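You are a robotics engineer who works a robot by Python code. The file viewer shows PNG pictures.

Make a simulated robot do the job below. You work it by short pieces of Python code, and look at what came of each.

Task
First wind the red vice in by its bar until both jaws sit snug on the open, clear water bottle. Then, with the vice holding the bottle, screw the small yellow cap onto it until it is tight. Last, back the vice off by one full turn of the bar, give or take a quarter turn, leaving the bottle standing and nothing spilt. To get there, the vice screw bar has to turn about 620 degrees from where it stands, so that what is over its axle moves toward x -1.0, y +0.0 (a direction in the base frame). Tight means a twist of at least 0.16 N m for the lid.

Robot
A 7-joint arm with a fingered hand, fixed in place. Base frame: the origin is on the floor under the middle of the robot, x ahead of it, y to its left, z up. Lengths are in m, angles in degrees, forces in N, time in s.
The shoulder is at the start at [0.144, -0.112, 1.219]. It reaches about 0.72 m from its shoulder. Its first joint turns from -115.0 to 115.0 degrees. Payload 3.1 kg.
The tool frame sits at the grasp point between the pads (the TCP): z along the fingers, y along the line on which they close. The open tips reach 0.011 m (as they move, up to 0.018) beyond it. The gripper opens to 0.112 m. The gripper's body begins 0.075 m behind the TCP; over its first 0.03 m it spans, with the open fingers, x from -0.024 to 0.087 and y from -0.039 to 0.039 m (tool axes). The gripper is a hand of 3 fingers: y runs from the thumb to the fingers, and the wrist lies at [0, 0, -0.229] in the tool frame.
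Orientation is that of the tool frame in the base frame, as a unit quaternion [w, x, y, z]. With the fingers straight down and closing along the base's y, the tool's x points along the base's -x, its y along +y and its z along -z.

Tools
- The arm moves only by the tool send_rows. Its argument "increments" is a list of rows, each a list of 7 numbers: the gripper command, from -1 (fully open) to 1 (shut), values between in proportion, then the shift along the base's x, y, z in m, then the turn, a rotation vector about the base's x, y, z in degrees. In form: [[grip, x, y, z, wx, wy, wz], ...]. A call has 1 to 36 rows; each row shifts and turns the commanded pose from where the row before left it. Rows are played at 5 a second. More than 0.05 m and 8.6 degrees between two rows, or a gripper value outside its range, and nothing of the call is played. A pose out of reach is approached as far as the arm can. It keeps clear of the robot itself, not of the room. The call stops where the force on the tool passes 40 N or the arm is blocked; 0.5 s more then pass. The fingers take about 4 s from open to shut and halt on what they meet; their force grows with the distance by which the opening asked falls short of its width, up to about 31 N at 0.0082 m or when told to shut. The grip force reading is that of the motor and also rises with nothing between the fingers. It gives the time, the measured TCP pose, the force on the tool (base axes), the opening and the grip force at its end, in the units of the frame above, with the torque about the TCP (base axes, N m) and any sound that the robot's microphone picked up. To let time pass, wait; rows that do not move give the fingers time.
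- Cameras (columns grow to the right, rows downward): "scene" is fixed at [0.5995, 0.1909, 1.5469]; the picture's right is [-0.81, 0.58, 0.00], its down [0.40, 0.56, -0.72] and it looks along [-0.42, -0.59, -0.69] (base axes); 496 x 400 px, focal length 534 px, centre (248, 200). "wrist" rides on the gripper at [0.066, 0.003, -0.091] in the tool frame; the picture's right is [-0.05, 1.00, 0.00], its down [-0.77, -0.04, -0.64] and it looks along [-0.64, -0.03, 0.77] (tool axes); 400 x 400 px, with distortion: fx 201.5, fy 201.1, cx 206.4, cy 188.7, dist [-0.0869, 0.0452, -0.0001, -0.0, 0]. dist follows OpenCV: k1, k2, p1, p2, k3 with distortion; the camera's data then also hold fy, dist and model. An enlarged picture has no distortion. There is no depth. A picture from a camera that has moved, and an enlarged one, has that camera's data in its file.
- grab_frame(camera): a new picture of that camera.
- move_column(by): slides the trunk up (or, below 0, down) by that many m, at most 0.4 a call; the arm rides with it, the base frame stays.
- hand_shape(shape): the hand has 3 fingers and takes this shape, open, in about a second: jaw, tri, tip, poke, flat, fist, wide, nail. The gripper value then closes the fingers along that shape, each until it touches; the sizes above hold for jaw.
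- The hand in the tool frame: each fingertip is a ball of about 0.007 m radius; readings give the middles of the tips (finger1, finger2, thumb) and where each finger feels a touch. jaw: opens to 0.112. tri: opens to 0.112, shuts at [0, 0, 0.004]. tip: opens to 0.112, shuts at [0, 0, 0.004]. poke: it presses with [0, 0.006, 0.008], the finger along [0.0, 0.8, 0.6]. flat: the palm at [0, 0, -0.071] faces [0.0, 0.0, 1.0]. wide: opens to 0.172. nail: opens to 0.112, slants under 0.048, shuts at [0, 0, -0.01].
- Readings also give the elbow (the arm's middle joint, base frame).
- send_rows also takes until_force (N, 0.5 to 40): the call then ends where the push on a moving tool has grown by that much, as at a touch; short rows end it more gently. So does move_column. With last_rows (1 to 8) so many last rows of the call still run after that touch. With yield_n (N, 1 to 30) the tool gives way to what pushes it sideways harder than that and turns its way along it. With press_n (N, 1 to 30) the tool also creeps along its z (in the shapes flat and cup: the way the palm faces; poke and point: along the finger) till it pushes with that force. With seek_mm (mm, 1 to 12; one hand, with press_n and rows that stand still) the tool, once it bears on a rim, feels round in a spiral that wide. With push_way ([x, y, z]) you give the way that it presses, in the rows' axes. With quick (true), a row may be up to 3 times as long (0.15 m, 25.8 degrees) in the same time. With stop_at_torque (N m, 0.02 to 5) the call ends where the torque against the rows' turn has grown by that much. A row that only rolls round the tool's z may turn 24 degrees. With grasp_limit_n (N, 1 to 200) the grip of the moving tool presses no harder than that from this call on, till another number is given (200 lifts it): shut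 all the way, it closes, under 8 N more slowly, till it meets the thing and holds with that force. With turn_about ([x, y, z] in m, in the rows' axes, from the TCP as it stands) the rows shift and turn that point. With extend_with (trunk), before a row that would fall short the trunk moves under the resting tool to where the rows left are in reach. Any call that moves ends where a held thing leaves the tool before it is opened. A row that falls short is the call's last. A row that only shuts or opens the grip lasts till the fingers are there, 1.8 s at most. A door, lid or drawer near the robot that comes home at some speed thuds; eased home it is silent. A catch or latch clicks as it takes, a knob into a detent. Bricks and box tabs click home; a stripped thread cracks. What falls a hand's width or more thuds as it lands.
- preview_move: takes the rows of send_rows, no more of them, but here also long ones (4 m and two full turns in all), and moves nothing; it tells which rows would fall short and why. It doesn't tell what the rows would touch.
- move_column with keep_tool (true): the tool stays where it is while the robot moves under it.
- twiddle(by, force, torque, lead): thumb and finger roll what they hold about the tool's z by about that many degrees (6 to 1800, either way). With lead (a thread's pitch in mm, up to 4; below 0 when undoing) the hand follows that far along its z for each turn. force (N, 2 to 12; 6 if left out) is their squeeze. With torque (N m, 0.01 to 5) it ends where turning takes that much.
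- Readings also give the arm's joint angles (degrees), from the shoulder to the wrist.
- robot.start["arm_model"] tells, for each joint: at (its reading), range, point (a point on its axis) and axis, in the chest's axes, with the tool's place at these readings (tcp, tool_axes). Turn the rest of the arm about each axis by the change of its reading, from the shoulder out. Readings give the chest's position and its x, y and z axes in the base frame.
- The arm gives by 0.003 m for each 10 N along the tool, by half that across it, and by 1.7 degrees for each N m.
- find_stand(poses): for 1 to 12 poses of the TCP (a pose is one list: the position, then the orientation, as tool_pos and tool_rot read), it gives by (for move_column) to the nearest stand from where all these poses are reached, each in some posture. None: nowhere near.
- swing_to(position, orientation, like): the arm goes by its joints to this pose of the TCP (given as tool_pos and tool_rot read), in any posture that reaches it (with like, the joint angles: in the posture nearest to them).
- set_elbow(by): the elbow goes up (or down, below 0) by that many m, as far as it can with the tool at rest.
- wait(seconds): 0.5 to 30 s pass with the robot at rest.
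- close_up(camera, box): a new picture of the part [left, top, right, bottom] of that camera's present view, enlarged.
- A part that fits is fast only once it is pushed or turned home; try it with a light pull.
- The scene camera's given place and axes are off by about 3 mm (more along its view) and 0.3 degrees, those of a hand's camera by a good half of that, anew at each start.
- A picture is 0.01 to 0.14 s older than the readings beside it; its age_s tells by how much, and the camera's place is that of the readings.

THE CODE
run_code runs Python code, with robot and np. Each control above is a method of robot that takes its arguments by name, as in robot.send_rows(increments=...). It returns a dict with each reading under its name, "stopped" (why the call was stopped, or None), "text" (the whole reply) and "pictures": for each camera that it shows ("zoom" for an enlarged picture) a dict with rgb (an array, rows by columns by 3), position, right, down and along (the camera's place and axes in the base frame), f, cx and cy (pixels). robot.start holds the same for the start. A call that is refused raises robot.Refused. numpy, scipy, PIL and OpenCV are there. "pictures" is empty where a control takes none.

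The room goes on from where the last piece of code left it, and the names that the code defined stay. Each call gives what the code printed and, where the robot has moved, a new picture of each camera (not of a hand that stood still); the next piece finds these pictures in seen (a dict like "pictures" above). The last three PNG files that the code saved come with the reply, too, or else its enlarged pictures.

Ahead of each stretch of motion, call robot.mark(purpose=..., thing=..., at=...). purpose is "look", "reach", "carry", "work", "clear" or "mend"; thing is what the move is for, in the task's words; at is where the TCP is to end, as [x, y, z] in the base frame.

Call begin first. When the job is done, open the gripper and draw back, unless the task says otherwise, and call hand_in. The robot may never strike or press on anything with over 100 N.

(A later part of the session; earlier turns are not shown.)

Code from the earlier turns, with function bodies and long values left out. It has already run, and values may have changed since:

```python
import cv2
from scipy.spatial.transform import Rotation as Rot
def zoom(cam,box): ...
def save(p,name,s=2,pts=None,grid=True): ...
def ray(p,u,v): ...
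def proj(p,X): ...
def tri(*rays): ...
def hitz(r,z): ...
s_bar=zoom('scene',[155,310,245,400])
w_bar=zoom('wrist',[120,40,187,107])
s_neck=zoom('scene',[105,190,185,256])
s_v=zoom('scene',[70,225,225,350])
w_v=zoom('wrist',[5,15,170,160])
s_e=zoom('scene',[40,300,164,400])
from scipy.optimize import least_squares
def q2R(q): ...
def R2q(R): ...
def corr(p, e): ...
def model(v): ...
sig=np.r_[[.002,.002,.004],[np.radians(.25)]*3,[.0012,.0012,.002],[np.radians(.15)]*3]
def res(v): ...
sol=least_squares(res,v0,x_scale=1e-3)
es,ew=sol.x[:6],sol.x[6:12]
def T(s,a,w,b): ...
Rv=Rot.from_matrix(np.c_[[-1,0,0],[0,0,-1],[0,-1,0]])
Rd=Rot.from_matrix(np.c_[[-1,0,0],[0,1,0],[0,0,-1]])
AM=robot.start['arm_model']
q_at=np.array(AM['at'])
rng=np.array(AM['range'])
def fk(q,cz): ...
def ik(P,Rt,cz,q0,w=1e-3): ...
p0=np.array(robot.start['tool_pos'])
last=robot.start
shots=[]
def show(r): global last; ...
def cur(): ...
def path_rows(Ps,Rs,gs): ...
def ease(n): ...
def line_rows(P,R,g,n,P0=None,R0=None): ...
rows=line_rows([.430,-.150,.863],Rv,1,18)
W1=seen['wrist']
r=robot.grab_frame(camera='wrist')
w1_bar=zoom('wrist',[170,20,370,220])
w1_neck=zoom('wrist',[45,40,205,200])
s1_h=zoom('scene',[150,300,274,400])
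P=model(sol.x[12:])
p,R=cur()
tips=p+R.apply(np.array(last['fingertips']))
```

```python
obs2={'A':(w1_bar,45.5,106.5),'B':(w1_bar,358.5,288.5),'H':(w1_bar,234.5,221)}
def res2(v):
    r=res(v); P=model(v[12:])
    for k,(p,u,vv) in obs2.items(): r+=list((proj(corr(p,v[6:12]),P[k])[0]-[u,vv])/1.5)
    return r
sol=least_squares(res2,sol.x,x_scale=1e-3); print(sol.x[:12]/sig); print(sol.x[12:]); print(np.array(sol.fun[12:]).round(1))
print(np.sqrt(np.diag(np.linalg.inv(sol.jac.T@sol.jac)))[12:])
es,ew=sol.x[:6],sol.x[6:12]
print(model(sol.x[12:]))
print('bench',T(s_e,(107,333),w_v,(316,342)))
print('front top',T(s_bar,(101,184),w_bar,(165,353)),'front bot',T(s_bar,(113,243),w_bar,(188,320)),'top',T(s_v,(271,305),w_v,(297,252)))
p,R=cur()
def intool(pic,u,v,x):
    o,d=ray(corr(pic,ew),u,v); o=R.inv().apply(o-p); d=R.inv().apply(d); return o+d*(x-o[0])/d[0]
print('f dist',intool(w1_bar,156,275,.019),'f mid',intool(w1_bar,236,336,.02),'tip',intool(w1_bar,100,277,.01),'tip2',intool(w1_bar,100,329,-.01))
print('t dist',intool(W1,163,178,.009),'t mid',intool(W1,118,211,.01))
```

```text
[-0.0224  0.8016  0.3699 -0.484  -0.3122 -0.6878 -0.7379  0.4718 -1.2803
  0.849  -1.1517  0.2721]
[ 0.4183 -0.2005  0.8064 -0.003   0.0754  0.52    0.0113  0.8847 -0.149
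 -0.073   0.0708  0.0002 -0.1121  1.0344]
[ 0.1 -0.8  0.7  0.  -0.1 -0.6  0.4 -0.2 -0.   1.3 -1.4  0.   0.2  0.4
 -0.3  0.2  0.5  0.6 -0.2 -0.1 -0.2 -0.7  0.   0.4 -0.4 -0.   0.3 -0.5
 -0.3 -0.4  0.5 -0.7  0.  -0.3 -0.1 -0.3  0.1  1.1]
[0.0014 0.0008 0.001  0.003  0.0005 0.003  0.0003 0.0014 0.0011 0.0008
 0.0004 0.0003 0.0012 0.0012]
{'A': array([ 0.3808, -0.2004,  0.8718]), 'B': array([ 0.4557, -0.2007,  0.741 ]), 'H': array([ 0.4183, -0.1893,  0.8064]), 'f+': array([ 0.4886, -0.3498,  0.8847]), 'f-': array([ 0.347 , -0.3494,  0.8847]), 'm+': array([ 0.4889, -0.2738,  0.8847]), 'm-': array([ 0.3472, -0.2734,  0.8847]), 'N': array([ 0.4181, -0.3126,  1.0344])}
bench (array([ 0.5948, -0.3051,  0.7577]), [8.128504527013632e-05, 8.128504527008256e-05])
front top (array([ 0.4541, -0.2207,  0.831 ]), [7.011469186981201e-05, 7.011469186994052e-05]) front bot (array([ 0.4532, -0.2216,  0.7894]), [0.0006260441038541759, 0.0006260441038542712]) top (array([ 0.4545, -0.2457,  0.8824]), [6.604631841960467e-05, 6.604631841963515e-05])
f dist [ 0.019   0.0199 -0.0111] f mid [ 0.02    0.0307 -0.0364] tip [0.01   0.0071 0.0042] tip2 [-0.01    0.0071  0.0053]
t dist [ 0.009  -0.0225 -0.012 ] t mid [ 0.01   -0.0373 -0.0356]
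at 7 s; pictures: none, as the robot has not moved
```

```python
X0,Z0,YB=0.4185,0.8064,-0.2005
def Rroll(rho): return Rot.from_rotvec([0,-np.radians(rho),0])*Rv
def crank(phi,rho,yb,Rr=.056,off=.007,dep=.007):
    a=np.radians(phi);R=Rroll(rho)
    return np.array([X0-Rr*np.sin(a),yb-dep,Z0+Rr*np.cos(a)])-R.apply([0,off,0]),R
def chain(pts,n=10): return np.vstack([np.linspace(a,b,n) for a,b in zip(pts[:-1],pts[1:])])
F=np.vstack([chain(np.array([[x,.007,.004],[x,.020,-.011],[x,.031,-.036]])) for x in(.01,-.01)]+[chain(np.array([[0,-.008,.003],[0,-.020,-.012],[0,-.036,-.036]]))])
def bodyd(Pw,yb):
    x=np.abs(Pw[:,0]-X0)-.036; y=Pw[:,1]-yb; z=Pw[:,2]-Z0
    prof=chain(np.array([[-.08,-.018],[-.020,-.018],[-.020,.025],[-.045,.077],[-.08,.077]]),40)
    d=np.min(np.hypot(y[:,None]-prof[:,0],z[:,None]-prof[:,1]),1)
    return np.min(np.hypot(np.maximum(x,0),d))-.0075
def barang(P,R,yb,phi,sgn=1):
    Pw=P+R.apply(F)-[X0,yb,Z0]
    for th in phi+sgn*np.arange(70,0,-.25):
        u=np.array([-np.sin(np.radians(th)),0,np.cos(np.radians(th))])
        s=np.clip(Pw@u,0,.0754); d=np.linalg.norm(Pw-s[:,None]*u,axis=1)-.0075-.0047
        if d.min()<0: return th,s[d.argmin()],d.argmin()//20
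for phi in range(0,640,20):
    rho=110*phi/630
    P,R=crank(phi,rho,YB); Pw=P+R.apply(F)
    hub=np.min(np.hypot(np.maximum(np.hypot(Pw[:,0]-X0,Pw[:,2]-Z0)-.015,0),np.maximum(Pw[:,1]-YB-.0113,0)))-.008
    print(phi,np.round(barang(P,R,YB,phi),3),round(bodyd(Pw,YB),4),round(hub,4))
a=ray(corr(w1_neck,ew),300,57)[1];b=ray(corr(w1_neck,ew),310,204)[1]
o=corr(w1_neck,ew)['position']
an=[np.arctan2(v[1],v[0]) for v in(a,b)];D=np.hypot(.4181-o[0],-.3126-o[1]);print('dia',2*D*np.sin(abs(an[0]-an[1])/2),np.degrees(np.mean(an)),np.degrees(np.arctan2(-.3126-o[1],.4181-o[0])))
```

```text
0 [28.     0.043  0.   ] 0.014 0.0159
20 [49.75   0.047  0.   ] 0.0123 0.0131
40 [69.5    0.052  0.   ] 0.0089 0.0127
60 [88.     0.056  0.   ] 0.0031 0.0148
80 [106.25    0.041   1.   ] 0.0056 0.0186
100 [129.      0.044   1.   ] 0.0057 0.0225
120 [149.75    0.049   1.   ] 0.004 0.0232
140 [169.      0.054   1.   ] 0.0088 0.0242
160 [187.      0.058   1.   ] 0.0157 0.019
180 [204.5    0.06   1.  ] 0.019 0.0098
200 [222.      0.062   1.   ] 0.0167 0.0026
220 [244.      0.028   2.   ] 0.009 0.0002
240 [276.      0.029   2.   ] 0.0028 0.0037
260 [302.      0.035   2.   ] 0.0056 0.0115
280 [323.      0.043   2.   ] 0.0052 0.0207
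300 [341.      0.051   2.   ] 0.0036 0.0239
320 [357.5     0.059   2.   ] 0.0048 0.0231
340 [373.      0.066   2.   ] 0.0089 0.022
360 [388.      0.072   2.   ] 0.0102 0.0178
380 [403.      0.075   2.   ] 0.0086 0.0142
400 [421.75    0.042   0.   ] 0.0048 0.0125
420 [445.5     0.041   0.   ] 0.0091 0.0134
440 [468.5     0.043   0.   ] 0.0112 0.0152
460 [489.75    0.048   0.   ] 0.0116 0.0128
480 [509.25    0.053   0.   ] 0.007 0.0129
500 [527.5     0.057   0.   ] 0.0099 0.0154
520 [547.      0.041   1.   ] 0.0187 0.0195
540 [569.25    0.045   1.   ] 0.0219 0.0228
560 [589.75   0.05   1.  ] 0.0188 0.0233
580 [608.75    0.055   1.   ] 0.0101 0.0245
600 [626.5     0.058   1.   ] 0.0059 0.0172
620 [644.      0.061   1.   ] 0.0036 0.0082
dia 0.06395418123334189 -77.26778162688245 -77.2434084024856
at 7 s; pictures: none, as the robot has not moved
```

```python
for off in [0,.002]:
  for Rr in [.056,.058]:
    for dep in [.005,.007]:
      out=[]
      for phi in range(-10,660,10):
        P,R=crank(phi,110*phi/630,YB,Rr,off,dep); Pw=P+R.apply(F)
        hub=np.min(np.hypot(np.maximum(np.hypot(Pw[:,0]-X0,Pw[:,2]-Z0)-.015,0),np.maximum(Pw[:,1]-YB-.0113,0)))-.008
        out.append([barang(P,R,YB,phi)[1],bodyd(Pw,YB),hub])
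      out=np.array(out);print(off,Rr,dep,'s',out[:,0].min().round(3),out[:,0].max().round(3),'body',out[:,1].min().round(4),'hub',out[:,2].min().round(4))
```

```text
0 0.056 0.005 s 0.035 0.07 body 0.0036 hub 0.0071
0 0.056 0.007 s 0.034 0.071 body 0.0016 hub 0.006
0 0.058 0.005 s 0.038 0.072 body 0.0039 hub 0.0088
0 0.058 0.007 s 0.036 0.073 body 0.002 hub 0.0077
0.002 0.056 0.005 s 0.034 0.071 body 0.0036 hub 0.0055
0.002 0.056 0.007 s 0.033 0.072 body 0.0017 hub 0.0043
0.002 0.058 0.005 s 0.036 0.073 body 0.0041 hub 0.0071
0.002 0.058 0.007 s 0.035 0.074 body 0.0022 hub 0.006
at 7 s; pictures: none, as the robot has not moved
```

```python
PITCH=.0065
def cpose(phi): return crank(phi,110*max(phi,0)/630,YB-PITCH*max(phi,0)/360,.055,0,.005)
P,R=cpose(-10)
robot.mark(purpose='reach',thing='vice screw bar',at=P.tolist())
show(robot.send_rows(increments=line_rows(P,R,1,6)))
def crank_rows(phis,fn=None):
    fn=fn or cpose
    p,r=cur(); L=[fn(a) for a in phis]
    return path_rows([p]+[l[0] for l in L],[r]+[l[1] for l in L],1)
if last['stopped'] is None and np.linalg.norm(last['ft_force'])<4:
    robot.mark(purpose='work',thing='vice screw bar',at=cpose(140)[0].tolist())
    show(robot.send_rows(increments=crank_rows([-5,1,8,16,25,35,46,58,70,82,94,106,118,130,140])))
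    print(cpose(140)[0])
```

```text
{'t': 9.1, 'stopped': None, 'tool_pos': [0.4284, -0.2063, 0.8594], 'tool_rot': [-0.001, -0.001, 0.707, -0.707], 'ft_force': [0.3, -0.3, -0.3], 'ft_torque': [-0.02, -0.04, -0.03], 'grip_width': 0.0, 'finger_force': 3.5, 'joint angles': [31.4, -52.3, 79.7, 101.7, -69.2, 89.4, 1.1]}
['fingertips: [[0.0099, -0.0002, 0.0026], [-0.0102, -0.0005, 0.0026], [0.0001, -0.0031, 0.0014]]', "joints allow a turn about the tool's z of: [220.0, -180.0]"]
{'t': 12.6, 'stopped': None, 'tool_pos': [0.3855, -0.2077, 0.7636], 'tool_rot': [-0.149, -0.151, -0.691, 0.691], 'ft_force': [-1.6, 0.3, 0.1], 'ft_torque': [-0.01, 0.0, 0.03], 'grip_width': 0.0001, 'finger_force': 2.9, 'joint angles': [33.5, -58.6, 102.8, 83.7, -65.0, 87.2, 30.5]}
['fingertips: [[0.0094, 0.0006, 0.0048], [-0.01, -0.001, 0.0036], [0.0002, -0.0068, 0.0011]]', 'touch: [-, [-0.0164, 0.0177, -0.0071], -]', "joints allow a turn about the tool's z of: [170.0, -210.0]"]
[ 0.3831 -0.208   0.7643]
at 13 s; pictures: scene, wrist
```

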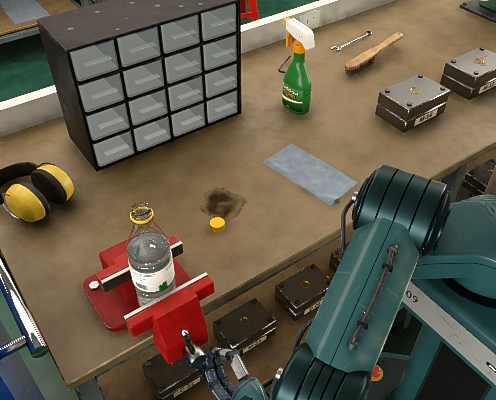

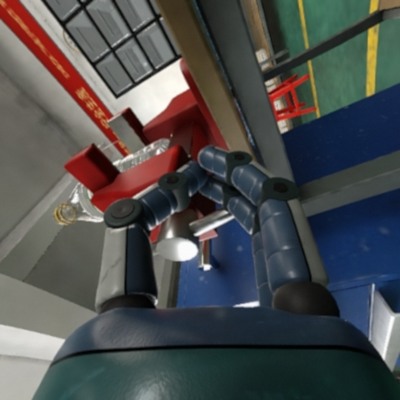

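```python
def shift(a,b,box):
    l,t,r,bt=box
    A=cv2.cvtColor(a['rgb'].astype(np.uint8),cv2.COLOR_RGB2GRAY).astype(np.float32);B=cv2.cvtColor(b['rgb'].astype(np.uint8),cv2.COLOR_RGB2GRAY).astype(np.float32)
    m=cv2.matchTemplate(B,A[t:bt,l:r],cv2.TM_CCOEFF_NORMED)
    w=40;sub=np.full_like(m,-1);sub[max(t-w,0):t+w,max(l-w,0):l+w]=m[max(t-w,0):t+w,max(l-w,0):l+w]
    y,x=np.unravel_index(sub.argmax(),m.shape)
    dx=(m[y,x-1]-m[y,x+1])/(2*(m[y,x-1]-2*m[y,x]+m[y,x+1]));dy=(m[y-1,x]-m[y+1,x])/(2*(m[y-1,x]-2*m[y,x]+m[y+1,x]))
    return np.array([x+dx-l,y+dy-t]),m[y,x]
def jawtravel():
    z=zoom('scene',[70,225,225,350]);out=[]
    for c,box in[((174,296.5),(170,280,215,325)),((438.5,155),(410,150,455,190))]:
        d,q=shift(s_v,z,box)
        out.append(hitz(ray(corr(z,es),*(np.array(c)+d)),.8847)-hitz(ray(corr(s_v,es),*c),.8847))
    return np.array(out),z
def barang_px(p,e,u,v,yb):
    o,d=ray(corr(p,e),u,v);X=o+d*(yb-o[1])/d[1]
    return np.degrees(np.arctan2(X0-X[0],X[2]-Z0)),np.hypot(X0-X[0],X[2]-Z0)
t,z=jawtravel();print(t)
zb=zoom('scene',[135,300,259,400]);save(z,'a.png');save(zb,'b.png')
```

```text
[[-0.0002 -0.0023  0.    ]
 [ 0.0001 -0.0023 -0.    ]]
at 13 s; pictures: a.png, b.png
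```

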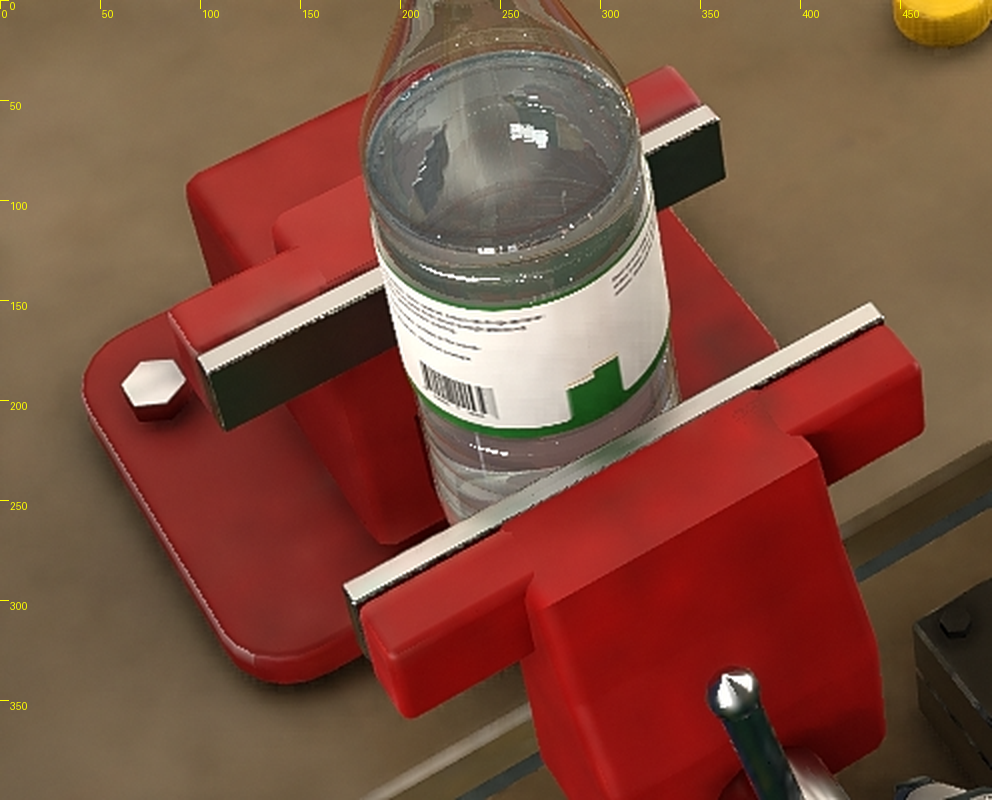

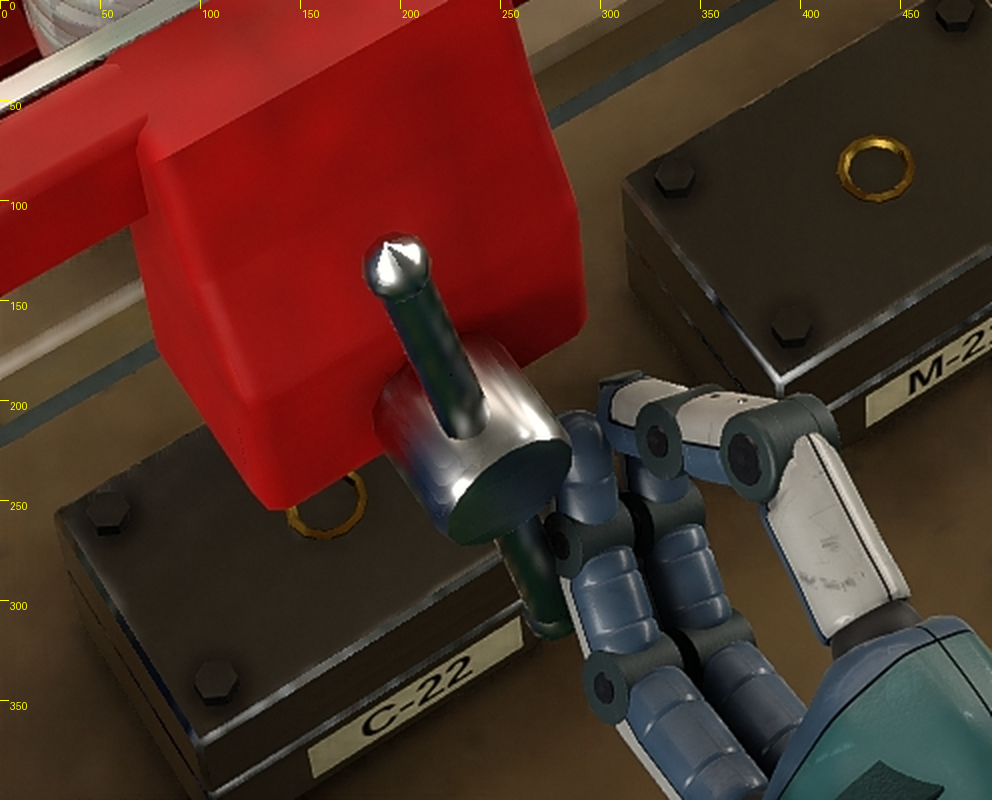

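```python
print(barang_px(zb,es,198.5,133,YB-.0023))
PITCH=.006
robot.mark(purpose='work',thing='vice screw bar',at=cpose(540)[0].tolist())
rows=crank_rows(np.linspace(140,540,34)[1:])
show(robot.send_rows(increments=rows));print(cpose(540)[0])
t,z=jawtravel();print(t)
zb=zoom('scene',[135,300,259,400]);save(z,'a.png');save(zb,'b.png')
```

```text
(np.float64(-8.461732441476743), np.float64(0.0752417616254284))
{'t': 19.7, 'stopped': None, 'tool_pos': [0.4162, -0.2147, 0.7523], 'tool_rot': [0.522, 0.518, 0.476, -0.482], 'ft_force': [-2.8, 1.9, -1.1], 'ft_torque': [-0.02, -0.01, 0.06], 'grip_width': 0.0, 'finger_force': 2.9, 'joint angles': [43.9, -67.4, 110.5, 60.3, -66.8, 94.2, 86.4]}
['fingertips: [[0.0104, -0.0055, 0.0022], [-0.0086, -0.0063, 0.0014], [0.0004, 0.0045, -0.0024]]', 'touch: [-, [-0.0114, 0.0164, -0.0091], -]', "joints allow a turn about the tool's z of: [110.0, -270.0]"]
[ 0.4185 -0.2145  0.7514]
[[ 0.0003 -0.0089  0.    ]
 [-0.0003 -0.0089 -0.    ]]
at 20 s; pictures: scene, wrist, a.png, b.png
```

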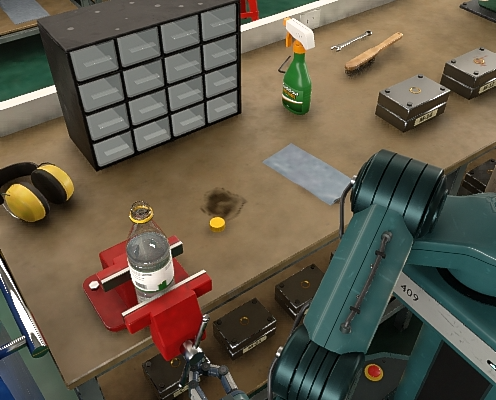

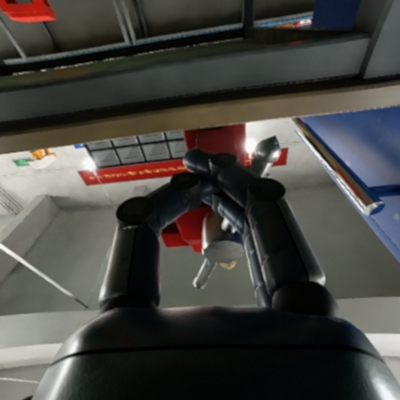

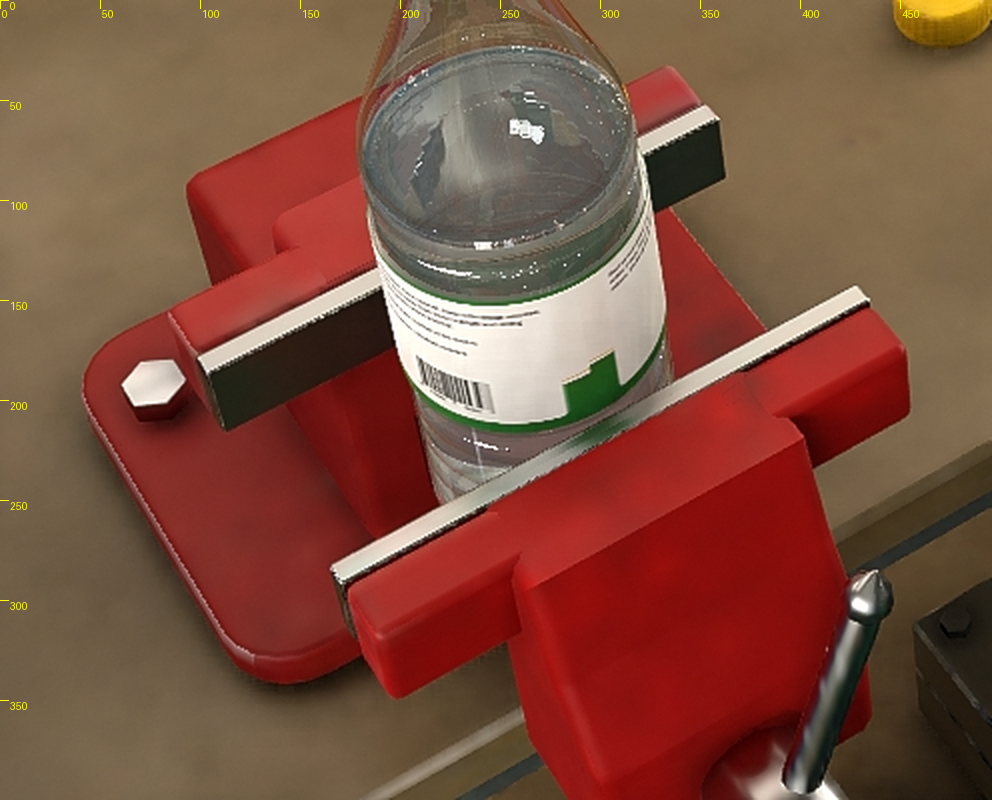

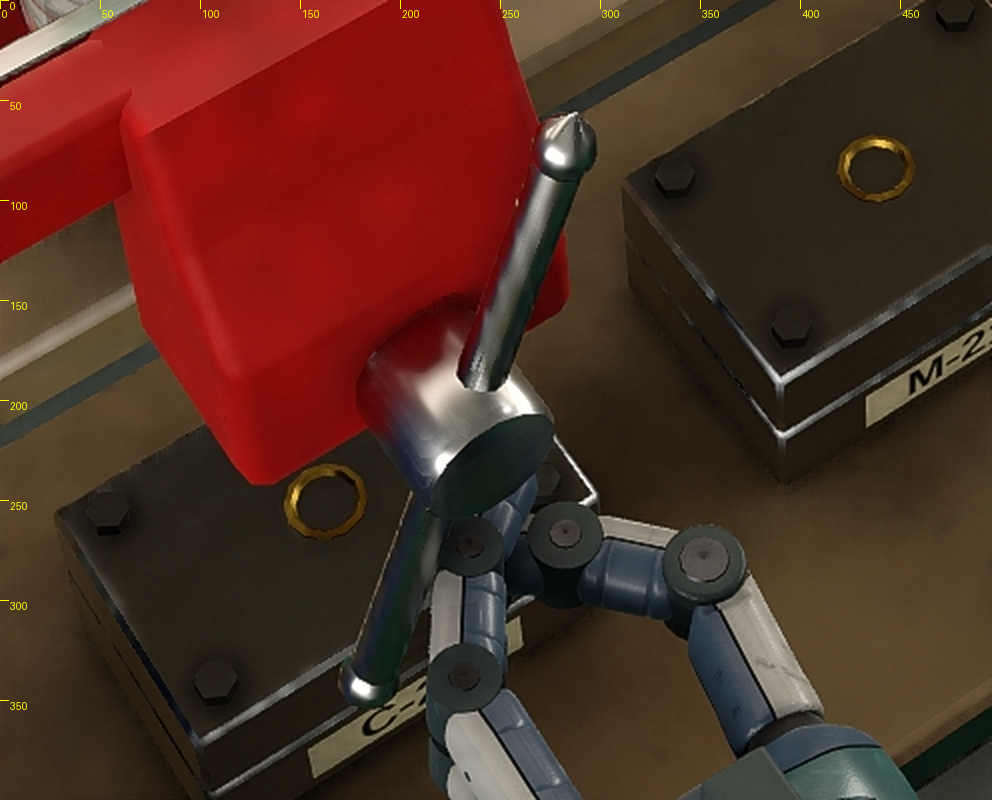

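```python
print(barang_px(zb,es,283.5,74.5,YB-.0089))
robot.mark(purpose='work',thing='vice screw bar',at=cpose(632)[0].tolist())
rows=crank_rows(np.arange(544,641,4))
show(robot.send_rows(increments=rows,until_force=6))
def phinow():
    p,_=cur();return np.degrees(np.arctan2(X0-p[0],p[2]-Z0))%360,np.hypot(X0-p[0],p[2]-Z0)
print(phinow())
t,z=jawtravel();print(t)
zb=zoom('scene',[125,300,249,400]);save(z,'a.png');save(zb,'b.png')
```

```text
(np.float64(22.48787908492895), np.float64(0.07445050405942667))
{'t': 22.7, 'stopped': "stopped in row 6: the force on the tool changed by as much as was asked; the commanded pose now lies on the row's line, as far along as the tool got", 'tool_pos': [0.4362, -0.2143, 0.7534], 'tool_rot': [0.531, 0.532, 0.467, -0.466], 'ft_force': [-2.0, 1.5, -1.0], 'ft_torque': [-0.02, -0.01, -0.01], 'grip_width': 0.0286, 'finger_force': 0.1, 'joint angles': [42.3, -64.0, 110.9, 56.1, -68.9, 94.6, 85.5]}
['fingertips: [[0.0098, 0.0029, 0.0049], [-0.0103, 0.0001, 0.0048], [-0.0002, -0.0434, 0.0028]]', 'touch: [-, [-0.014, 0.021, -0.0082], -]', "joints allow a turn about the tool's z of: [110.0, -270.0]", "stopped in row 6: the force on the tool changed by as much as was asked; the commanded pose now lies on the row's line, as far along as the tool got"]
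(np.float64(198.46737427475912), np.float64(0.055877455203328694))
[[ 0.0001 -0.0093  0.    ]
 [ 0.0003 -0.0093 -0.    ]]
at 23 s; pictures: scene, wrist, a.png, b.png
```

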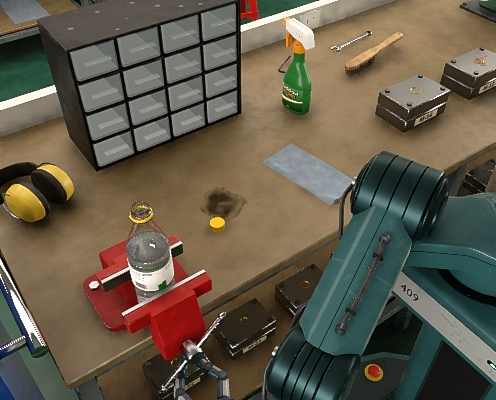

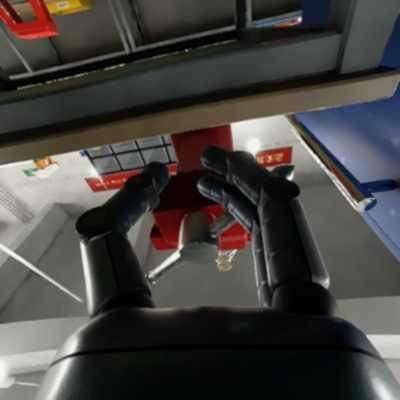

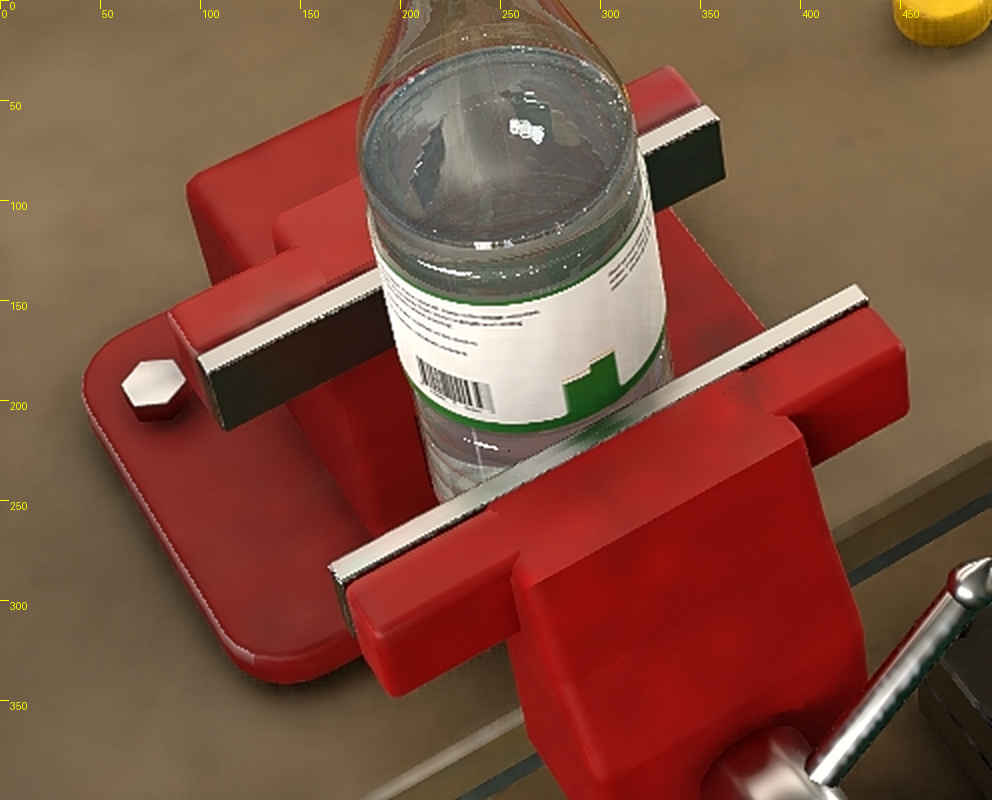

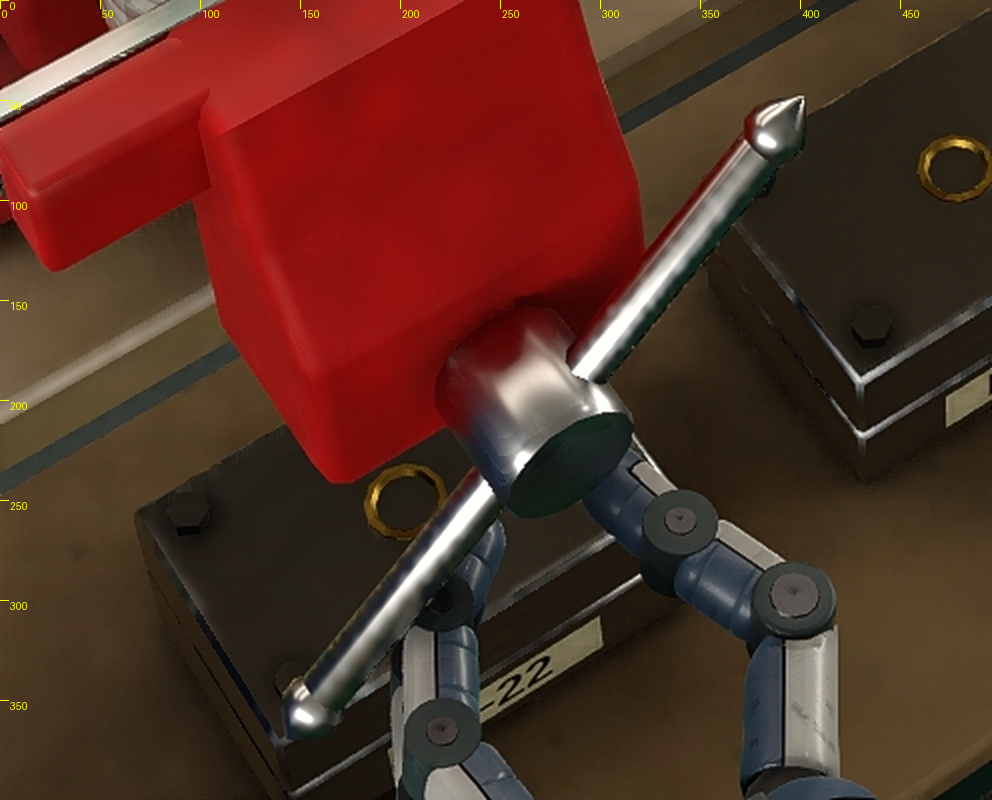

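```python
print(barang_px(zb,es,387,65,YB-.0093),barang_px(zb,es,156,354,YB-.0093))
G=.93
def crank_rows(phis,fn=None):
    fn=fn or cpose
    p,r=cur(); L=[fn(a) for a in phis]
    return path_rows([p]+[l[0] for l in L],[r]+[l[1] for l in L],G)
robot.mark(purpose='work',thing='vice screw bar',at=cpose(626)[0].tolist())
rows=crank_rows(np.arange(562,627,4))
show(robot.send_rows(increments=rows,until_force=6))
print(phinow())
t,z=jawtravel();print(t)
zb=zoom('scene',[125,300,249,400]);save(z,'a.png');save(zb,'b.png')
```

```text
(np.float64(47.794685599465225), np.float64(0.07561544210621073)) (np.float64(-132.00092436713467), np.float64(0.07511392785224917))
{'t': 27.8, 'stopped': None, 'tool_pos': [0.4726, -0.2174, 0.8022], 'tool_rot': [0.579, 0.575, 0.411, -0.407], 'ft_force': [-1.1, 0.4, -1.0], 'ft_torque': [-0.06, 0.0, 0.02], 'grip_width': 0.0042, 'finger_force': 0.0, 'joint angles': [46.8, -66.6, 101.2, 58.5, -71.7, 96.6, 90.1]}
['fingertips: [[0.01, 0.0092, 0.0041], [-0.0105, 0.0081, 0.0038], [-0.0006, -0.0102, 0.0048]]', 'touch: [-, [-0.0164, 0.0238, -0.0077], -]', "joints allow a turn about the tool's z of: [110.0, -280.0]"]
(np.float64(265.5608029347752), np.float64(0.05426278651156798))
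[[ 0.0005 -0.0103  0.    ]
 [-0.0003 -0.0103 -0.    ]]
at 28 s; pictures: scene, wrist, a.png, b.png
```

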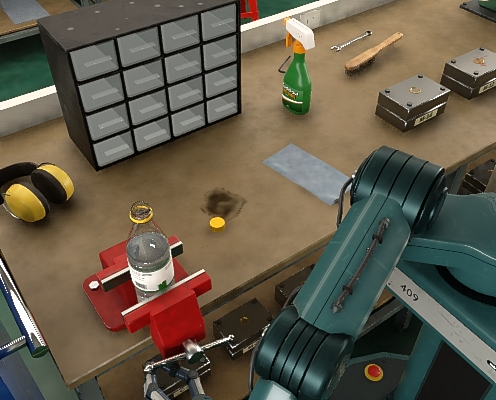

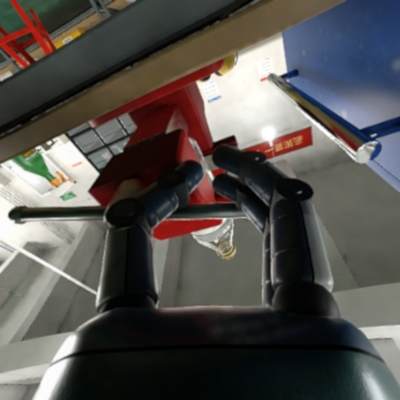

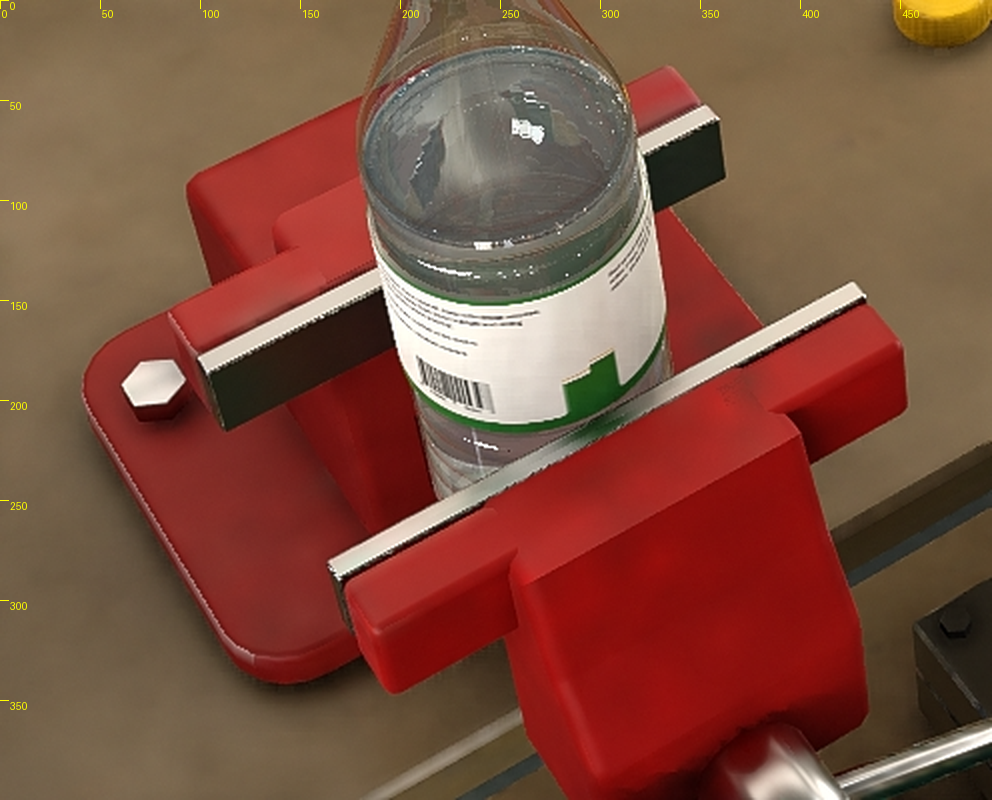

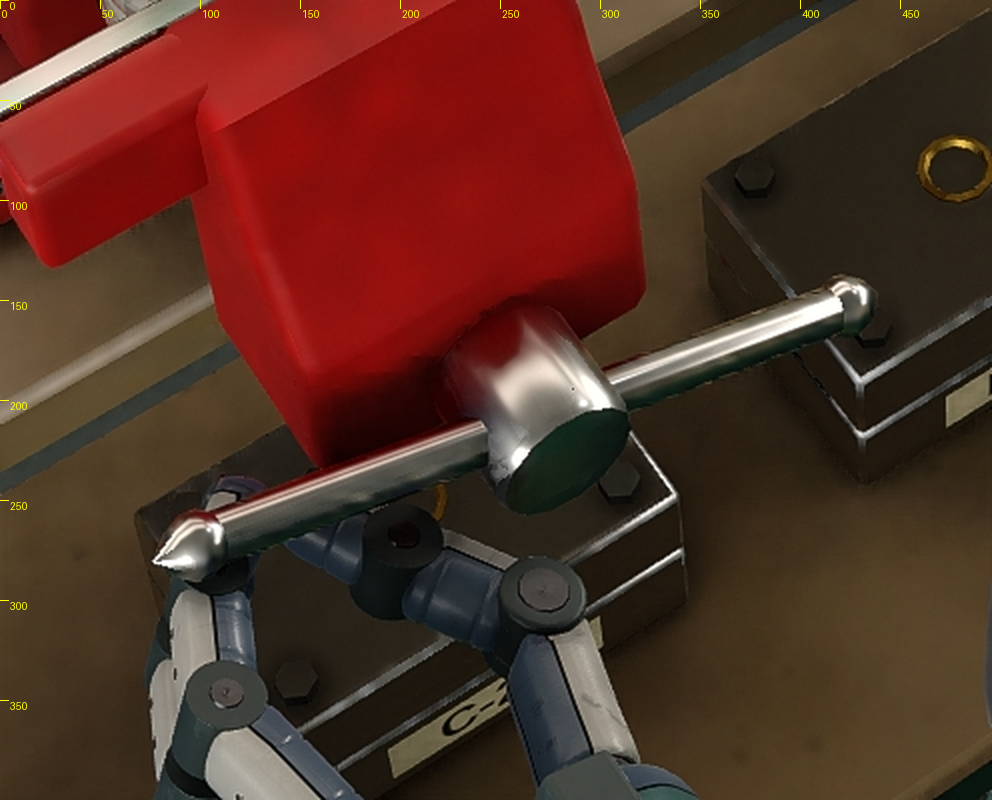

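```python
print(barang_px(zb,es,425,152,YB-.0103),barang_px(zb,es,98,273,YB-.0103))
def cpose2(phi): return crank(phi,109.3+(phi-626)*.8,YB-PITCH*phi/360,max(.051,.055-(phi-626)*.0005),0,.005)
robot.mark(purpose='work',thing='vice screw bar',at=cpose2(650)[0].tolist())
rows=crank_rows(np.arange(628,661,2),cpose2)
show(robot.send_rows(increments=rows,until_force=5))
print(phinow())
t,z=jawtravel();print(t)
zb=zoom('scene',[125,300,249,400]);save(z,'a.png');save(zb,'b.png')
```

```text
(np.float64(110.00061992442367), np.float64(0.07683343478380804)) (np.float64(-69.84775308727883), np.float64(0.07447260165807887))
{'t': 31.7, 'stopped': None, 'tool_pos': [0.4631, -0.2172, 0.8319], 'tool_rot': [0.656, 0.658, 0.26, -0.262], 'ft_force': [0.6, 0.0, -0.8], 'ft_torque': [-0.02, 0.0, 0.01], 'grip_width': 0.005, 'finger_force': 0.1, 'joint angles': [58.2, -79.9, 94.7, 61.6, -69.7, 98.6, 114.6]}
['fingertips: [[0.01, 0.0092, 0.0041], [-0.0099, 0.0101, 0.0042], [-0.0006, -0.0102, 0.0048]]', 'touch: [-, [-0.0159, 0.0253, -0.0074], -]', "joints allow a turn about the tool's z of: [90.0, -310.0]"]
(np.float64(299.75871417439265), np.float64(0.05137518856413085))
[[ 0.0003 -0.0109 -0.    ]
 [ 0.0002 -0.011  -0.    ]]
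at 32 s; pictures: scene, wrist, a.png, b.png
```

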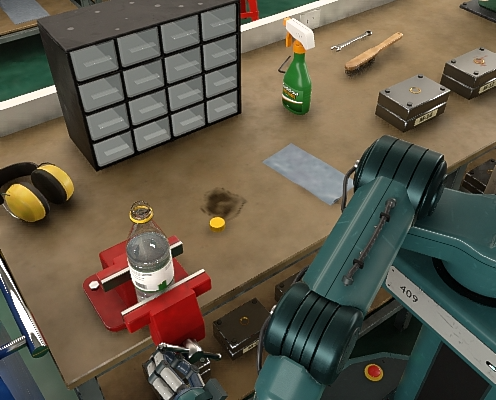

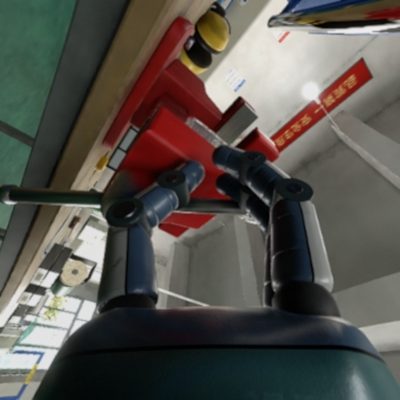

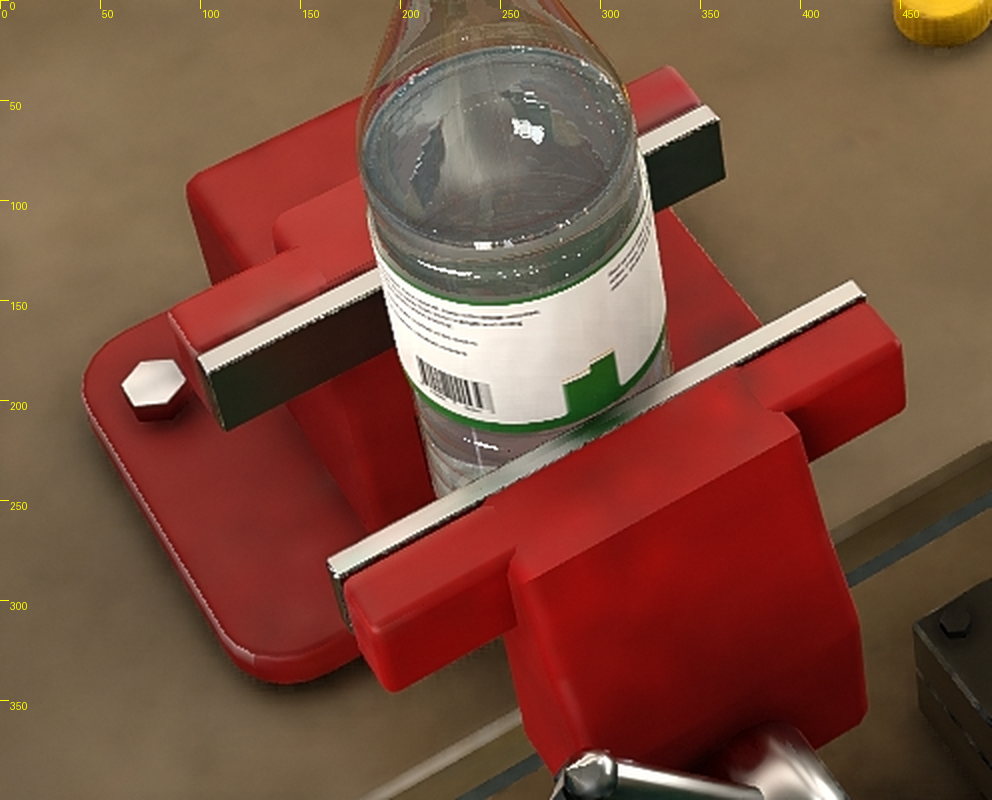

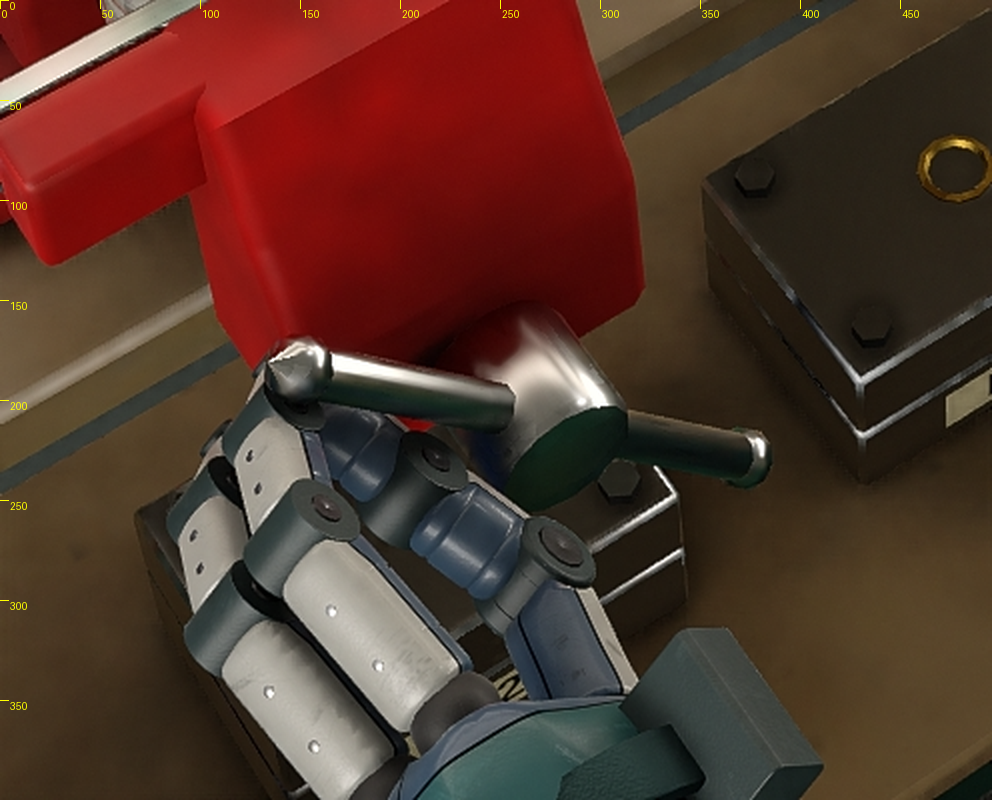

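```python
print(barang_px(zb,es,371,228,YB-.011),barang_px(zb,es,150,185,YB-.011))
sn=zoom('scene',[105,190,185,256])
d,q=shift(s_neck,sn,(160,70,310,220));print(d,q)
print(hitz(ray(corr(sn,es),*(np.array([235,150])+d)),1.026)-hitz(ray(corr(sn,es),235,150),1.026))
d,q=shift(s_v,z,(205,160,320,225));print(d,q)
print(hitz(ray(corr(z,es),*(np.array([260,195])+d)),.92)-hitz(ray(corr(z,es),260,195),.92))
sj=zoom('scene',[112,255,195,322]);save(sj,'a.png')
wj=zoom('wrist',[165,90,265,190]);save(wj,'b.png')
sj2=zoom('scene',[112,225,195,292]);save(sj2,'c.png')
```

```text
(np.float64(142.93325658448023), np.float64(0.07448656877455148)) (np.float64(-36.42290640957923), np.float64(0.07397479048874887))
[ -8.338  -10.5639] 0.9062377
[-0.     -0.0041  0.    ]
[-4.1687 -5.8644] 0.98284954
[-0.    -0.004  0.   ]
at 32 s; pictures: a.png, b.png, c.png
```

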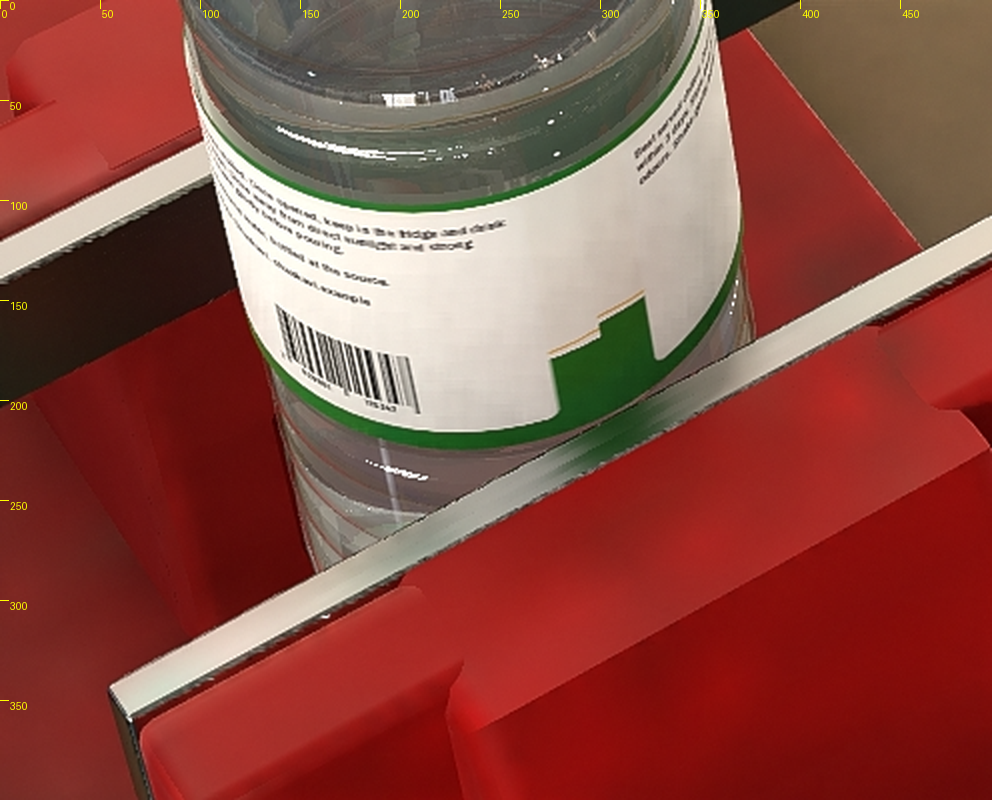

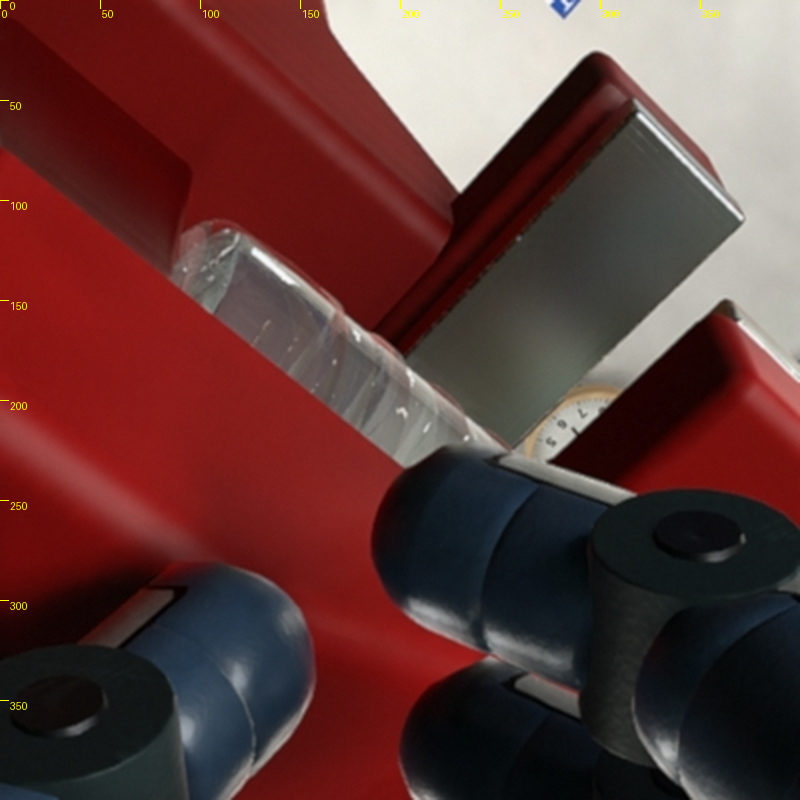

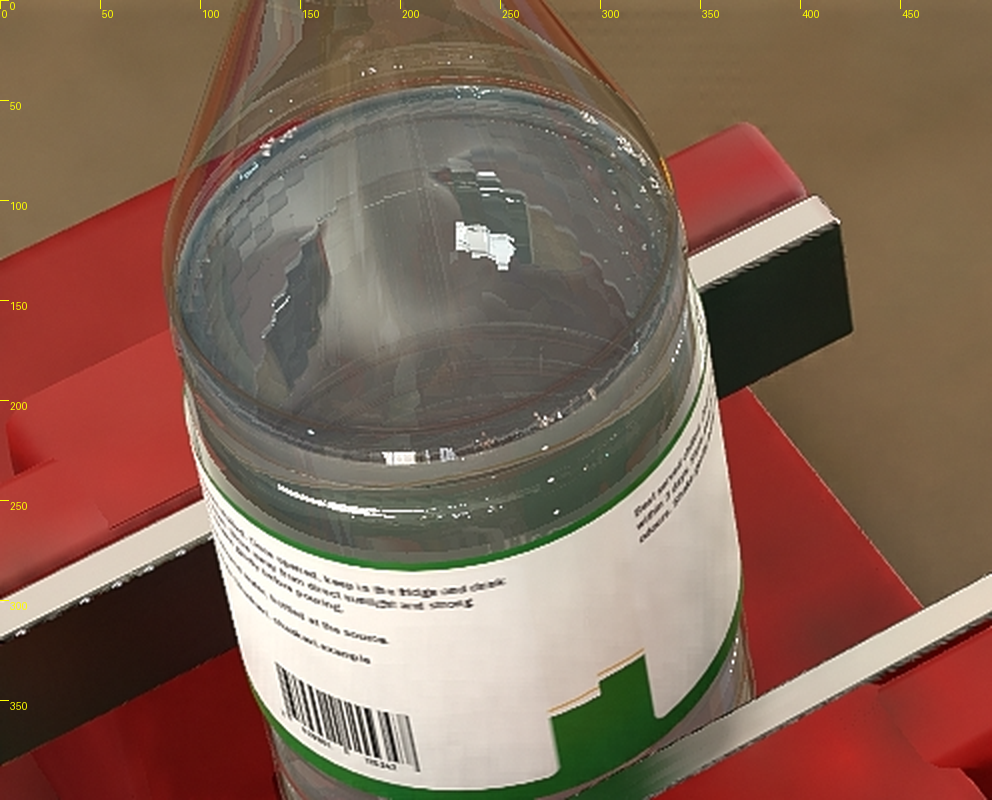

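```python
from scipy.ndimage import map_coordinates, gaussian_filter1d
def edge(p,a,b,n=15,w=4,ch=None):
    a=np.array(a,float);b=np.array(b,float);t=(b-a)/np.linalg.norm(b-a);nn=np.array([-t[1],t[0]])
    im=p['rgb'].astype(float); im=im[...,1] if ch is None else ch(im)
    out=[];ss=np.arange(-w,w,.1)
    for k in np.linspace(0,1,n):
        c=a+(b-a)*k;pts=c+ss[:,None]*nn
        v=map_coordinates(im,[pts[:,1]-.5,pts[:,0]-.5],order=1);g=np.abs(gaussian_filter1d(v,6,order=1))
        out.append(pts[g.argmax()])
    return np.array(out)
def ony(p,pts,z=.8847): return np.array([hitz(ray(corr(p,es),*u),z) for u in pts])
for nm,p,a,b in[('fixL',sj2,(5,318),(100,272)),('fixR',sj2,(355,143),(415,112)),('fixLback',sj2,(5,297),(95,253)),('movL',sj,(60,339),(150,290)),('movR',sj,(385,166),(490,110)),('movRfront',sj,(445,157),(490,133))]:
    X=ony(p,edge(p,a,b));print(nm,X.mean(0),X[:,1].std().round(5))
o=corr(sj,es)['position']
for a,b,c,d_ in[((103,70),(122,150),(361,35),(369,95))]:
    aL=np.mean([np.arctan2(*ray(corr(sj,es),*u)[1][1::-1]) for u in edge(sj,(110,100),b)]);aR=np.mean([np.arctan2(*ray(corr(sj,es),*u)[1][1::-1]) for u in edge(sj,c,d_)])
    m=(aL+aR)/2
    for yc in[-.316,-.317,-.318]:
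        D=(yc-o[1])/np.sin(m);print(yc,o[0]+D*np.cos(m),'dia',2*D*np.sin(abs(aL-aR)/2))
```

```text
fixL [ 0.4581 -0.3498  0.8847] 0.00051
fixR [ 0.3581 -0.3501  0.8847] 4e-05
fixLback [ 0.4557 -0.3557  0.8847] 3e-05
movL [ 0.4748 -0.2847  0.8847] 0.0001
movR [ 0.3798 -0.2846  0.8847] 3e-05
movRfront [ 0.3744 -0.2793  0.8847] 3e-05
-0.316 0.41857784082039595 dia 0.06476370381500973
-0.317 0.4182208125602339 dia 0.06489146782147234
-0.318 0.417863784300072 dia 0.06501923182793493
at 32 s; pictures: none, as the robot has not moved
```

```python
F=np.vstack([chain(np.array([[x,.0095,.004],[x,.0225,-.011],[x,.0325,-.036]])) for x in(.01,-.01)]+[chain(np.array([[0,-.010,.004],[0,-.022,-.012],[0,-.037,-.036]]))])
def cpose3(phi): return crank(phi,min(136.5+(phi-660)*.7,188),YB-PITCH*phi/360,np.interp(phi,[660,685,720],[.051,.051,.057]),0,.005)
for phi in range(660,760,10):
    P,R=cpose3(phi); yb=YB-PITCH*phi/360;Pw=P+R.apply(F)
    hub=np.min(np.hypot(np.maximum(np.hypot(Pw[:,0]-X0,Pw[:,2]-Z0)-.015,0),np.maximum(Pw[:,1]-yb-.0113,0)))-.008
    print(phi,np.round(barang(P,R,yb,phi),3),round(bodyd(Pw,yb),4),round(hub,4))
print(robot.preview_move(increments=crank_rows(np.arange(663,751,3),cpose3))['text'])
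```

```text
660 [683.25    0.065   1.   ] 0.0036 0.0038
670 [692.25    0.064   1.   ] 0.0035 0.0031
680 [701.5     0.064   1.   ] 0.0047 0.0025
690 [710.5     0.066   1.   ] 0.007 0.0028
700 [719.25    0.068   1.   ] 0.0092 0.0039
710 [728.     0.07   1.  ] 0.0109 0.0053
720 [738.75    0.036   2.   ] 0.0119 0.0068
730 [750.25    0.036   2.   ] 0.0116 0.0069
740 [763.75    0.035   2.   ] 0.0105 0.0079
750 [778.      0.037   2.   ] 0.0087 0.0104
every row is in reach
fingertips at the last pose, as now bent (base frame): [[0.398, -0.22, 0.867], [0.378, -0.22, 0.865], [0.391, -0.22, 0.847]]
at 32 s; pictures: scene, wrist
```

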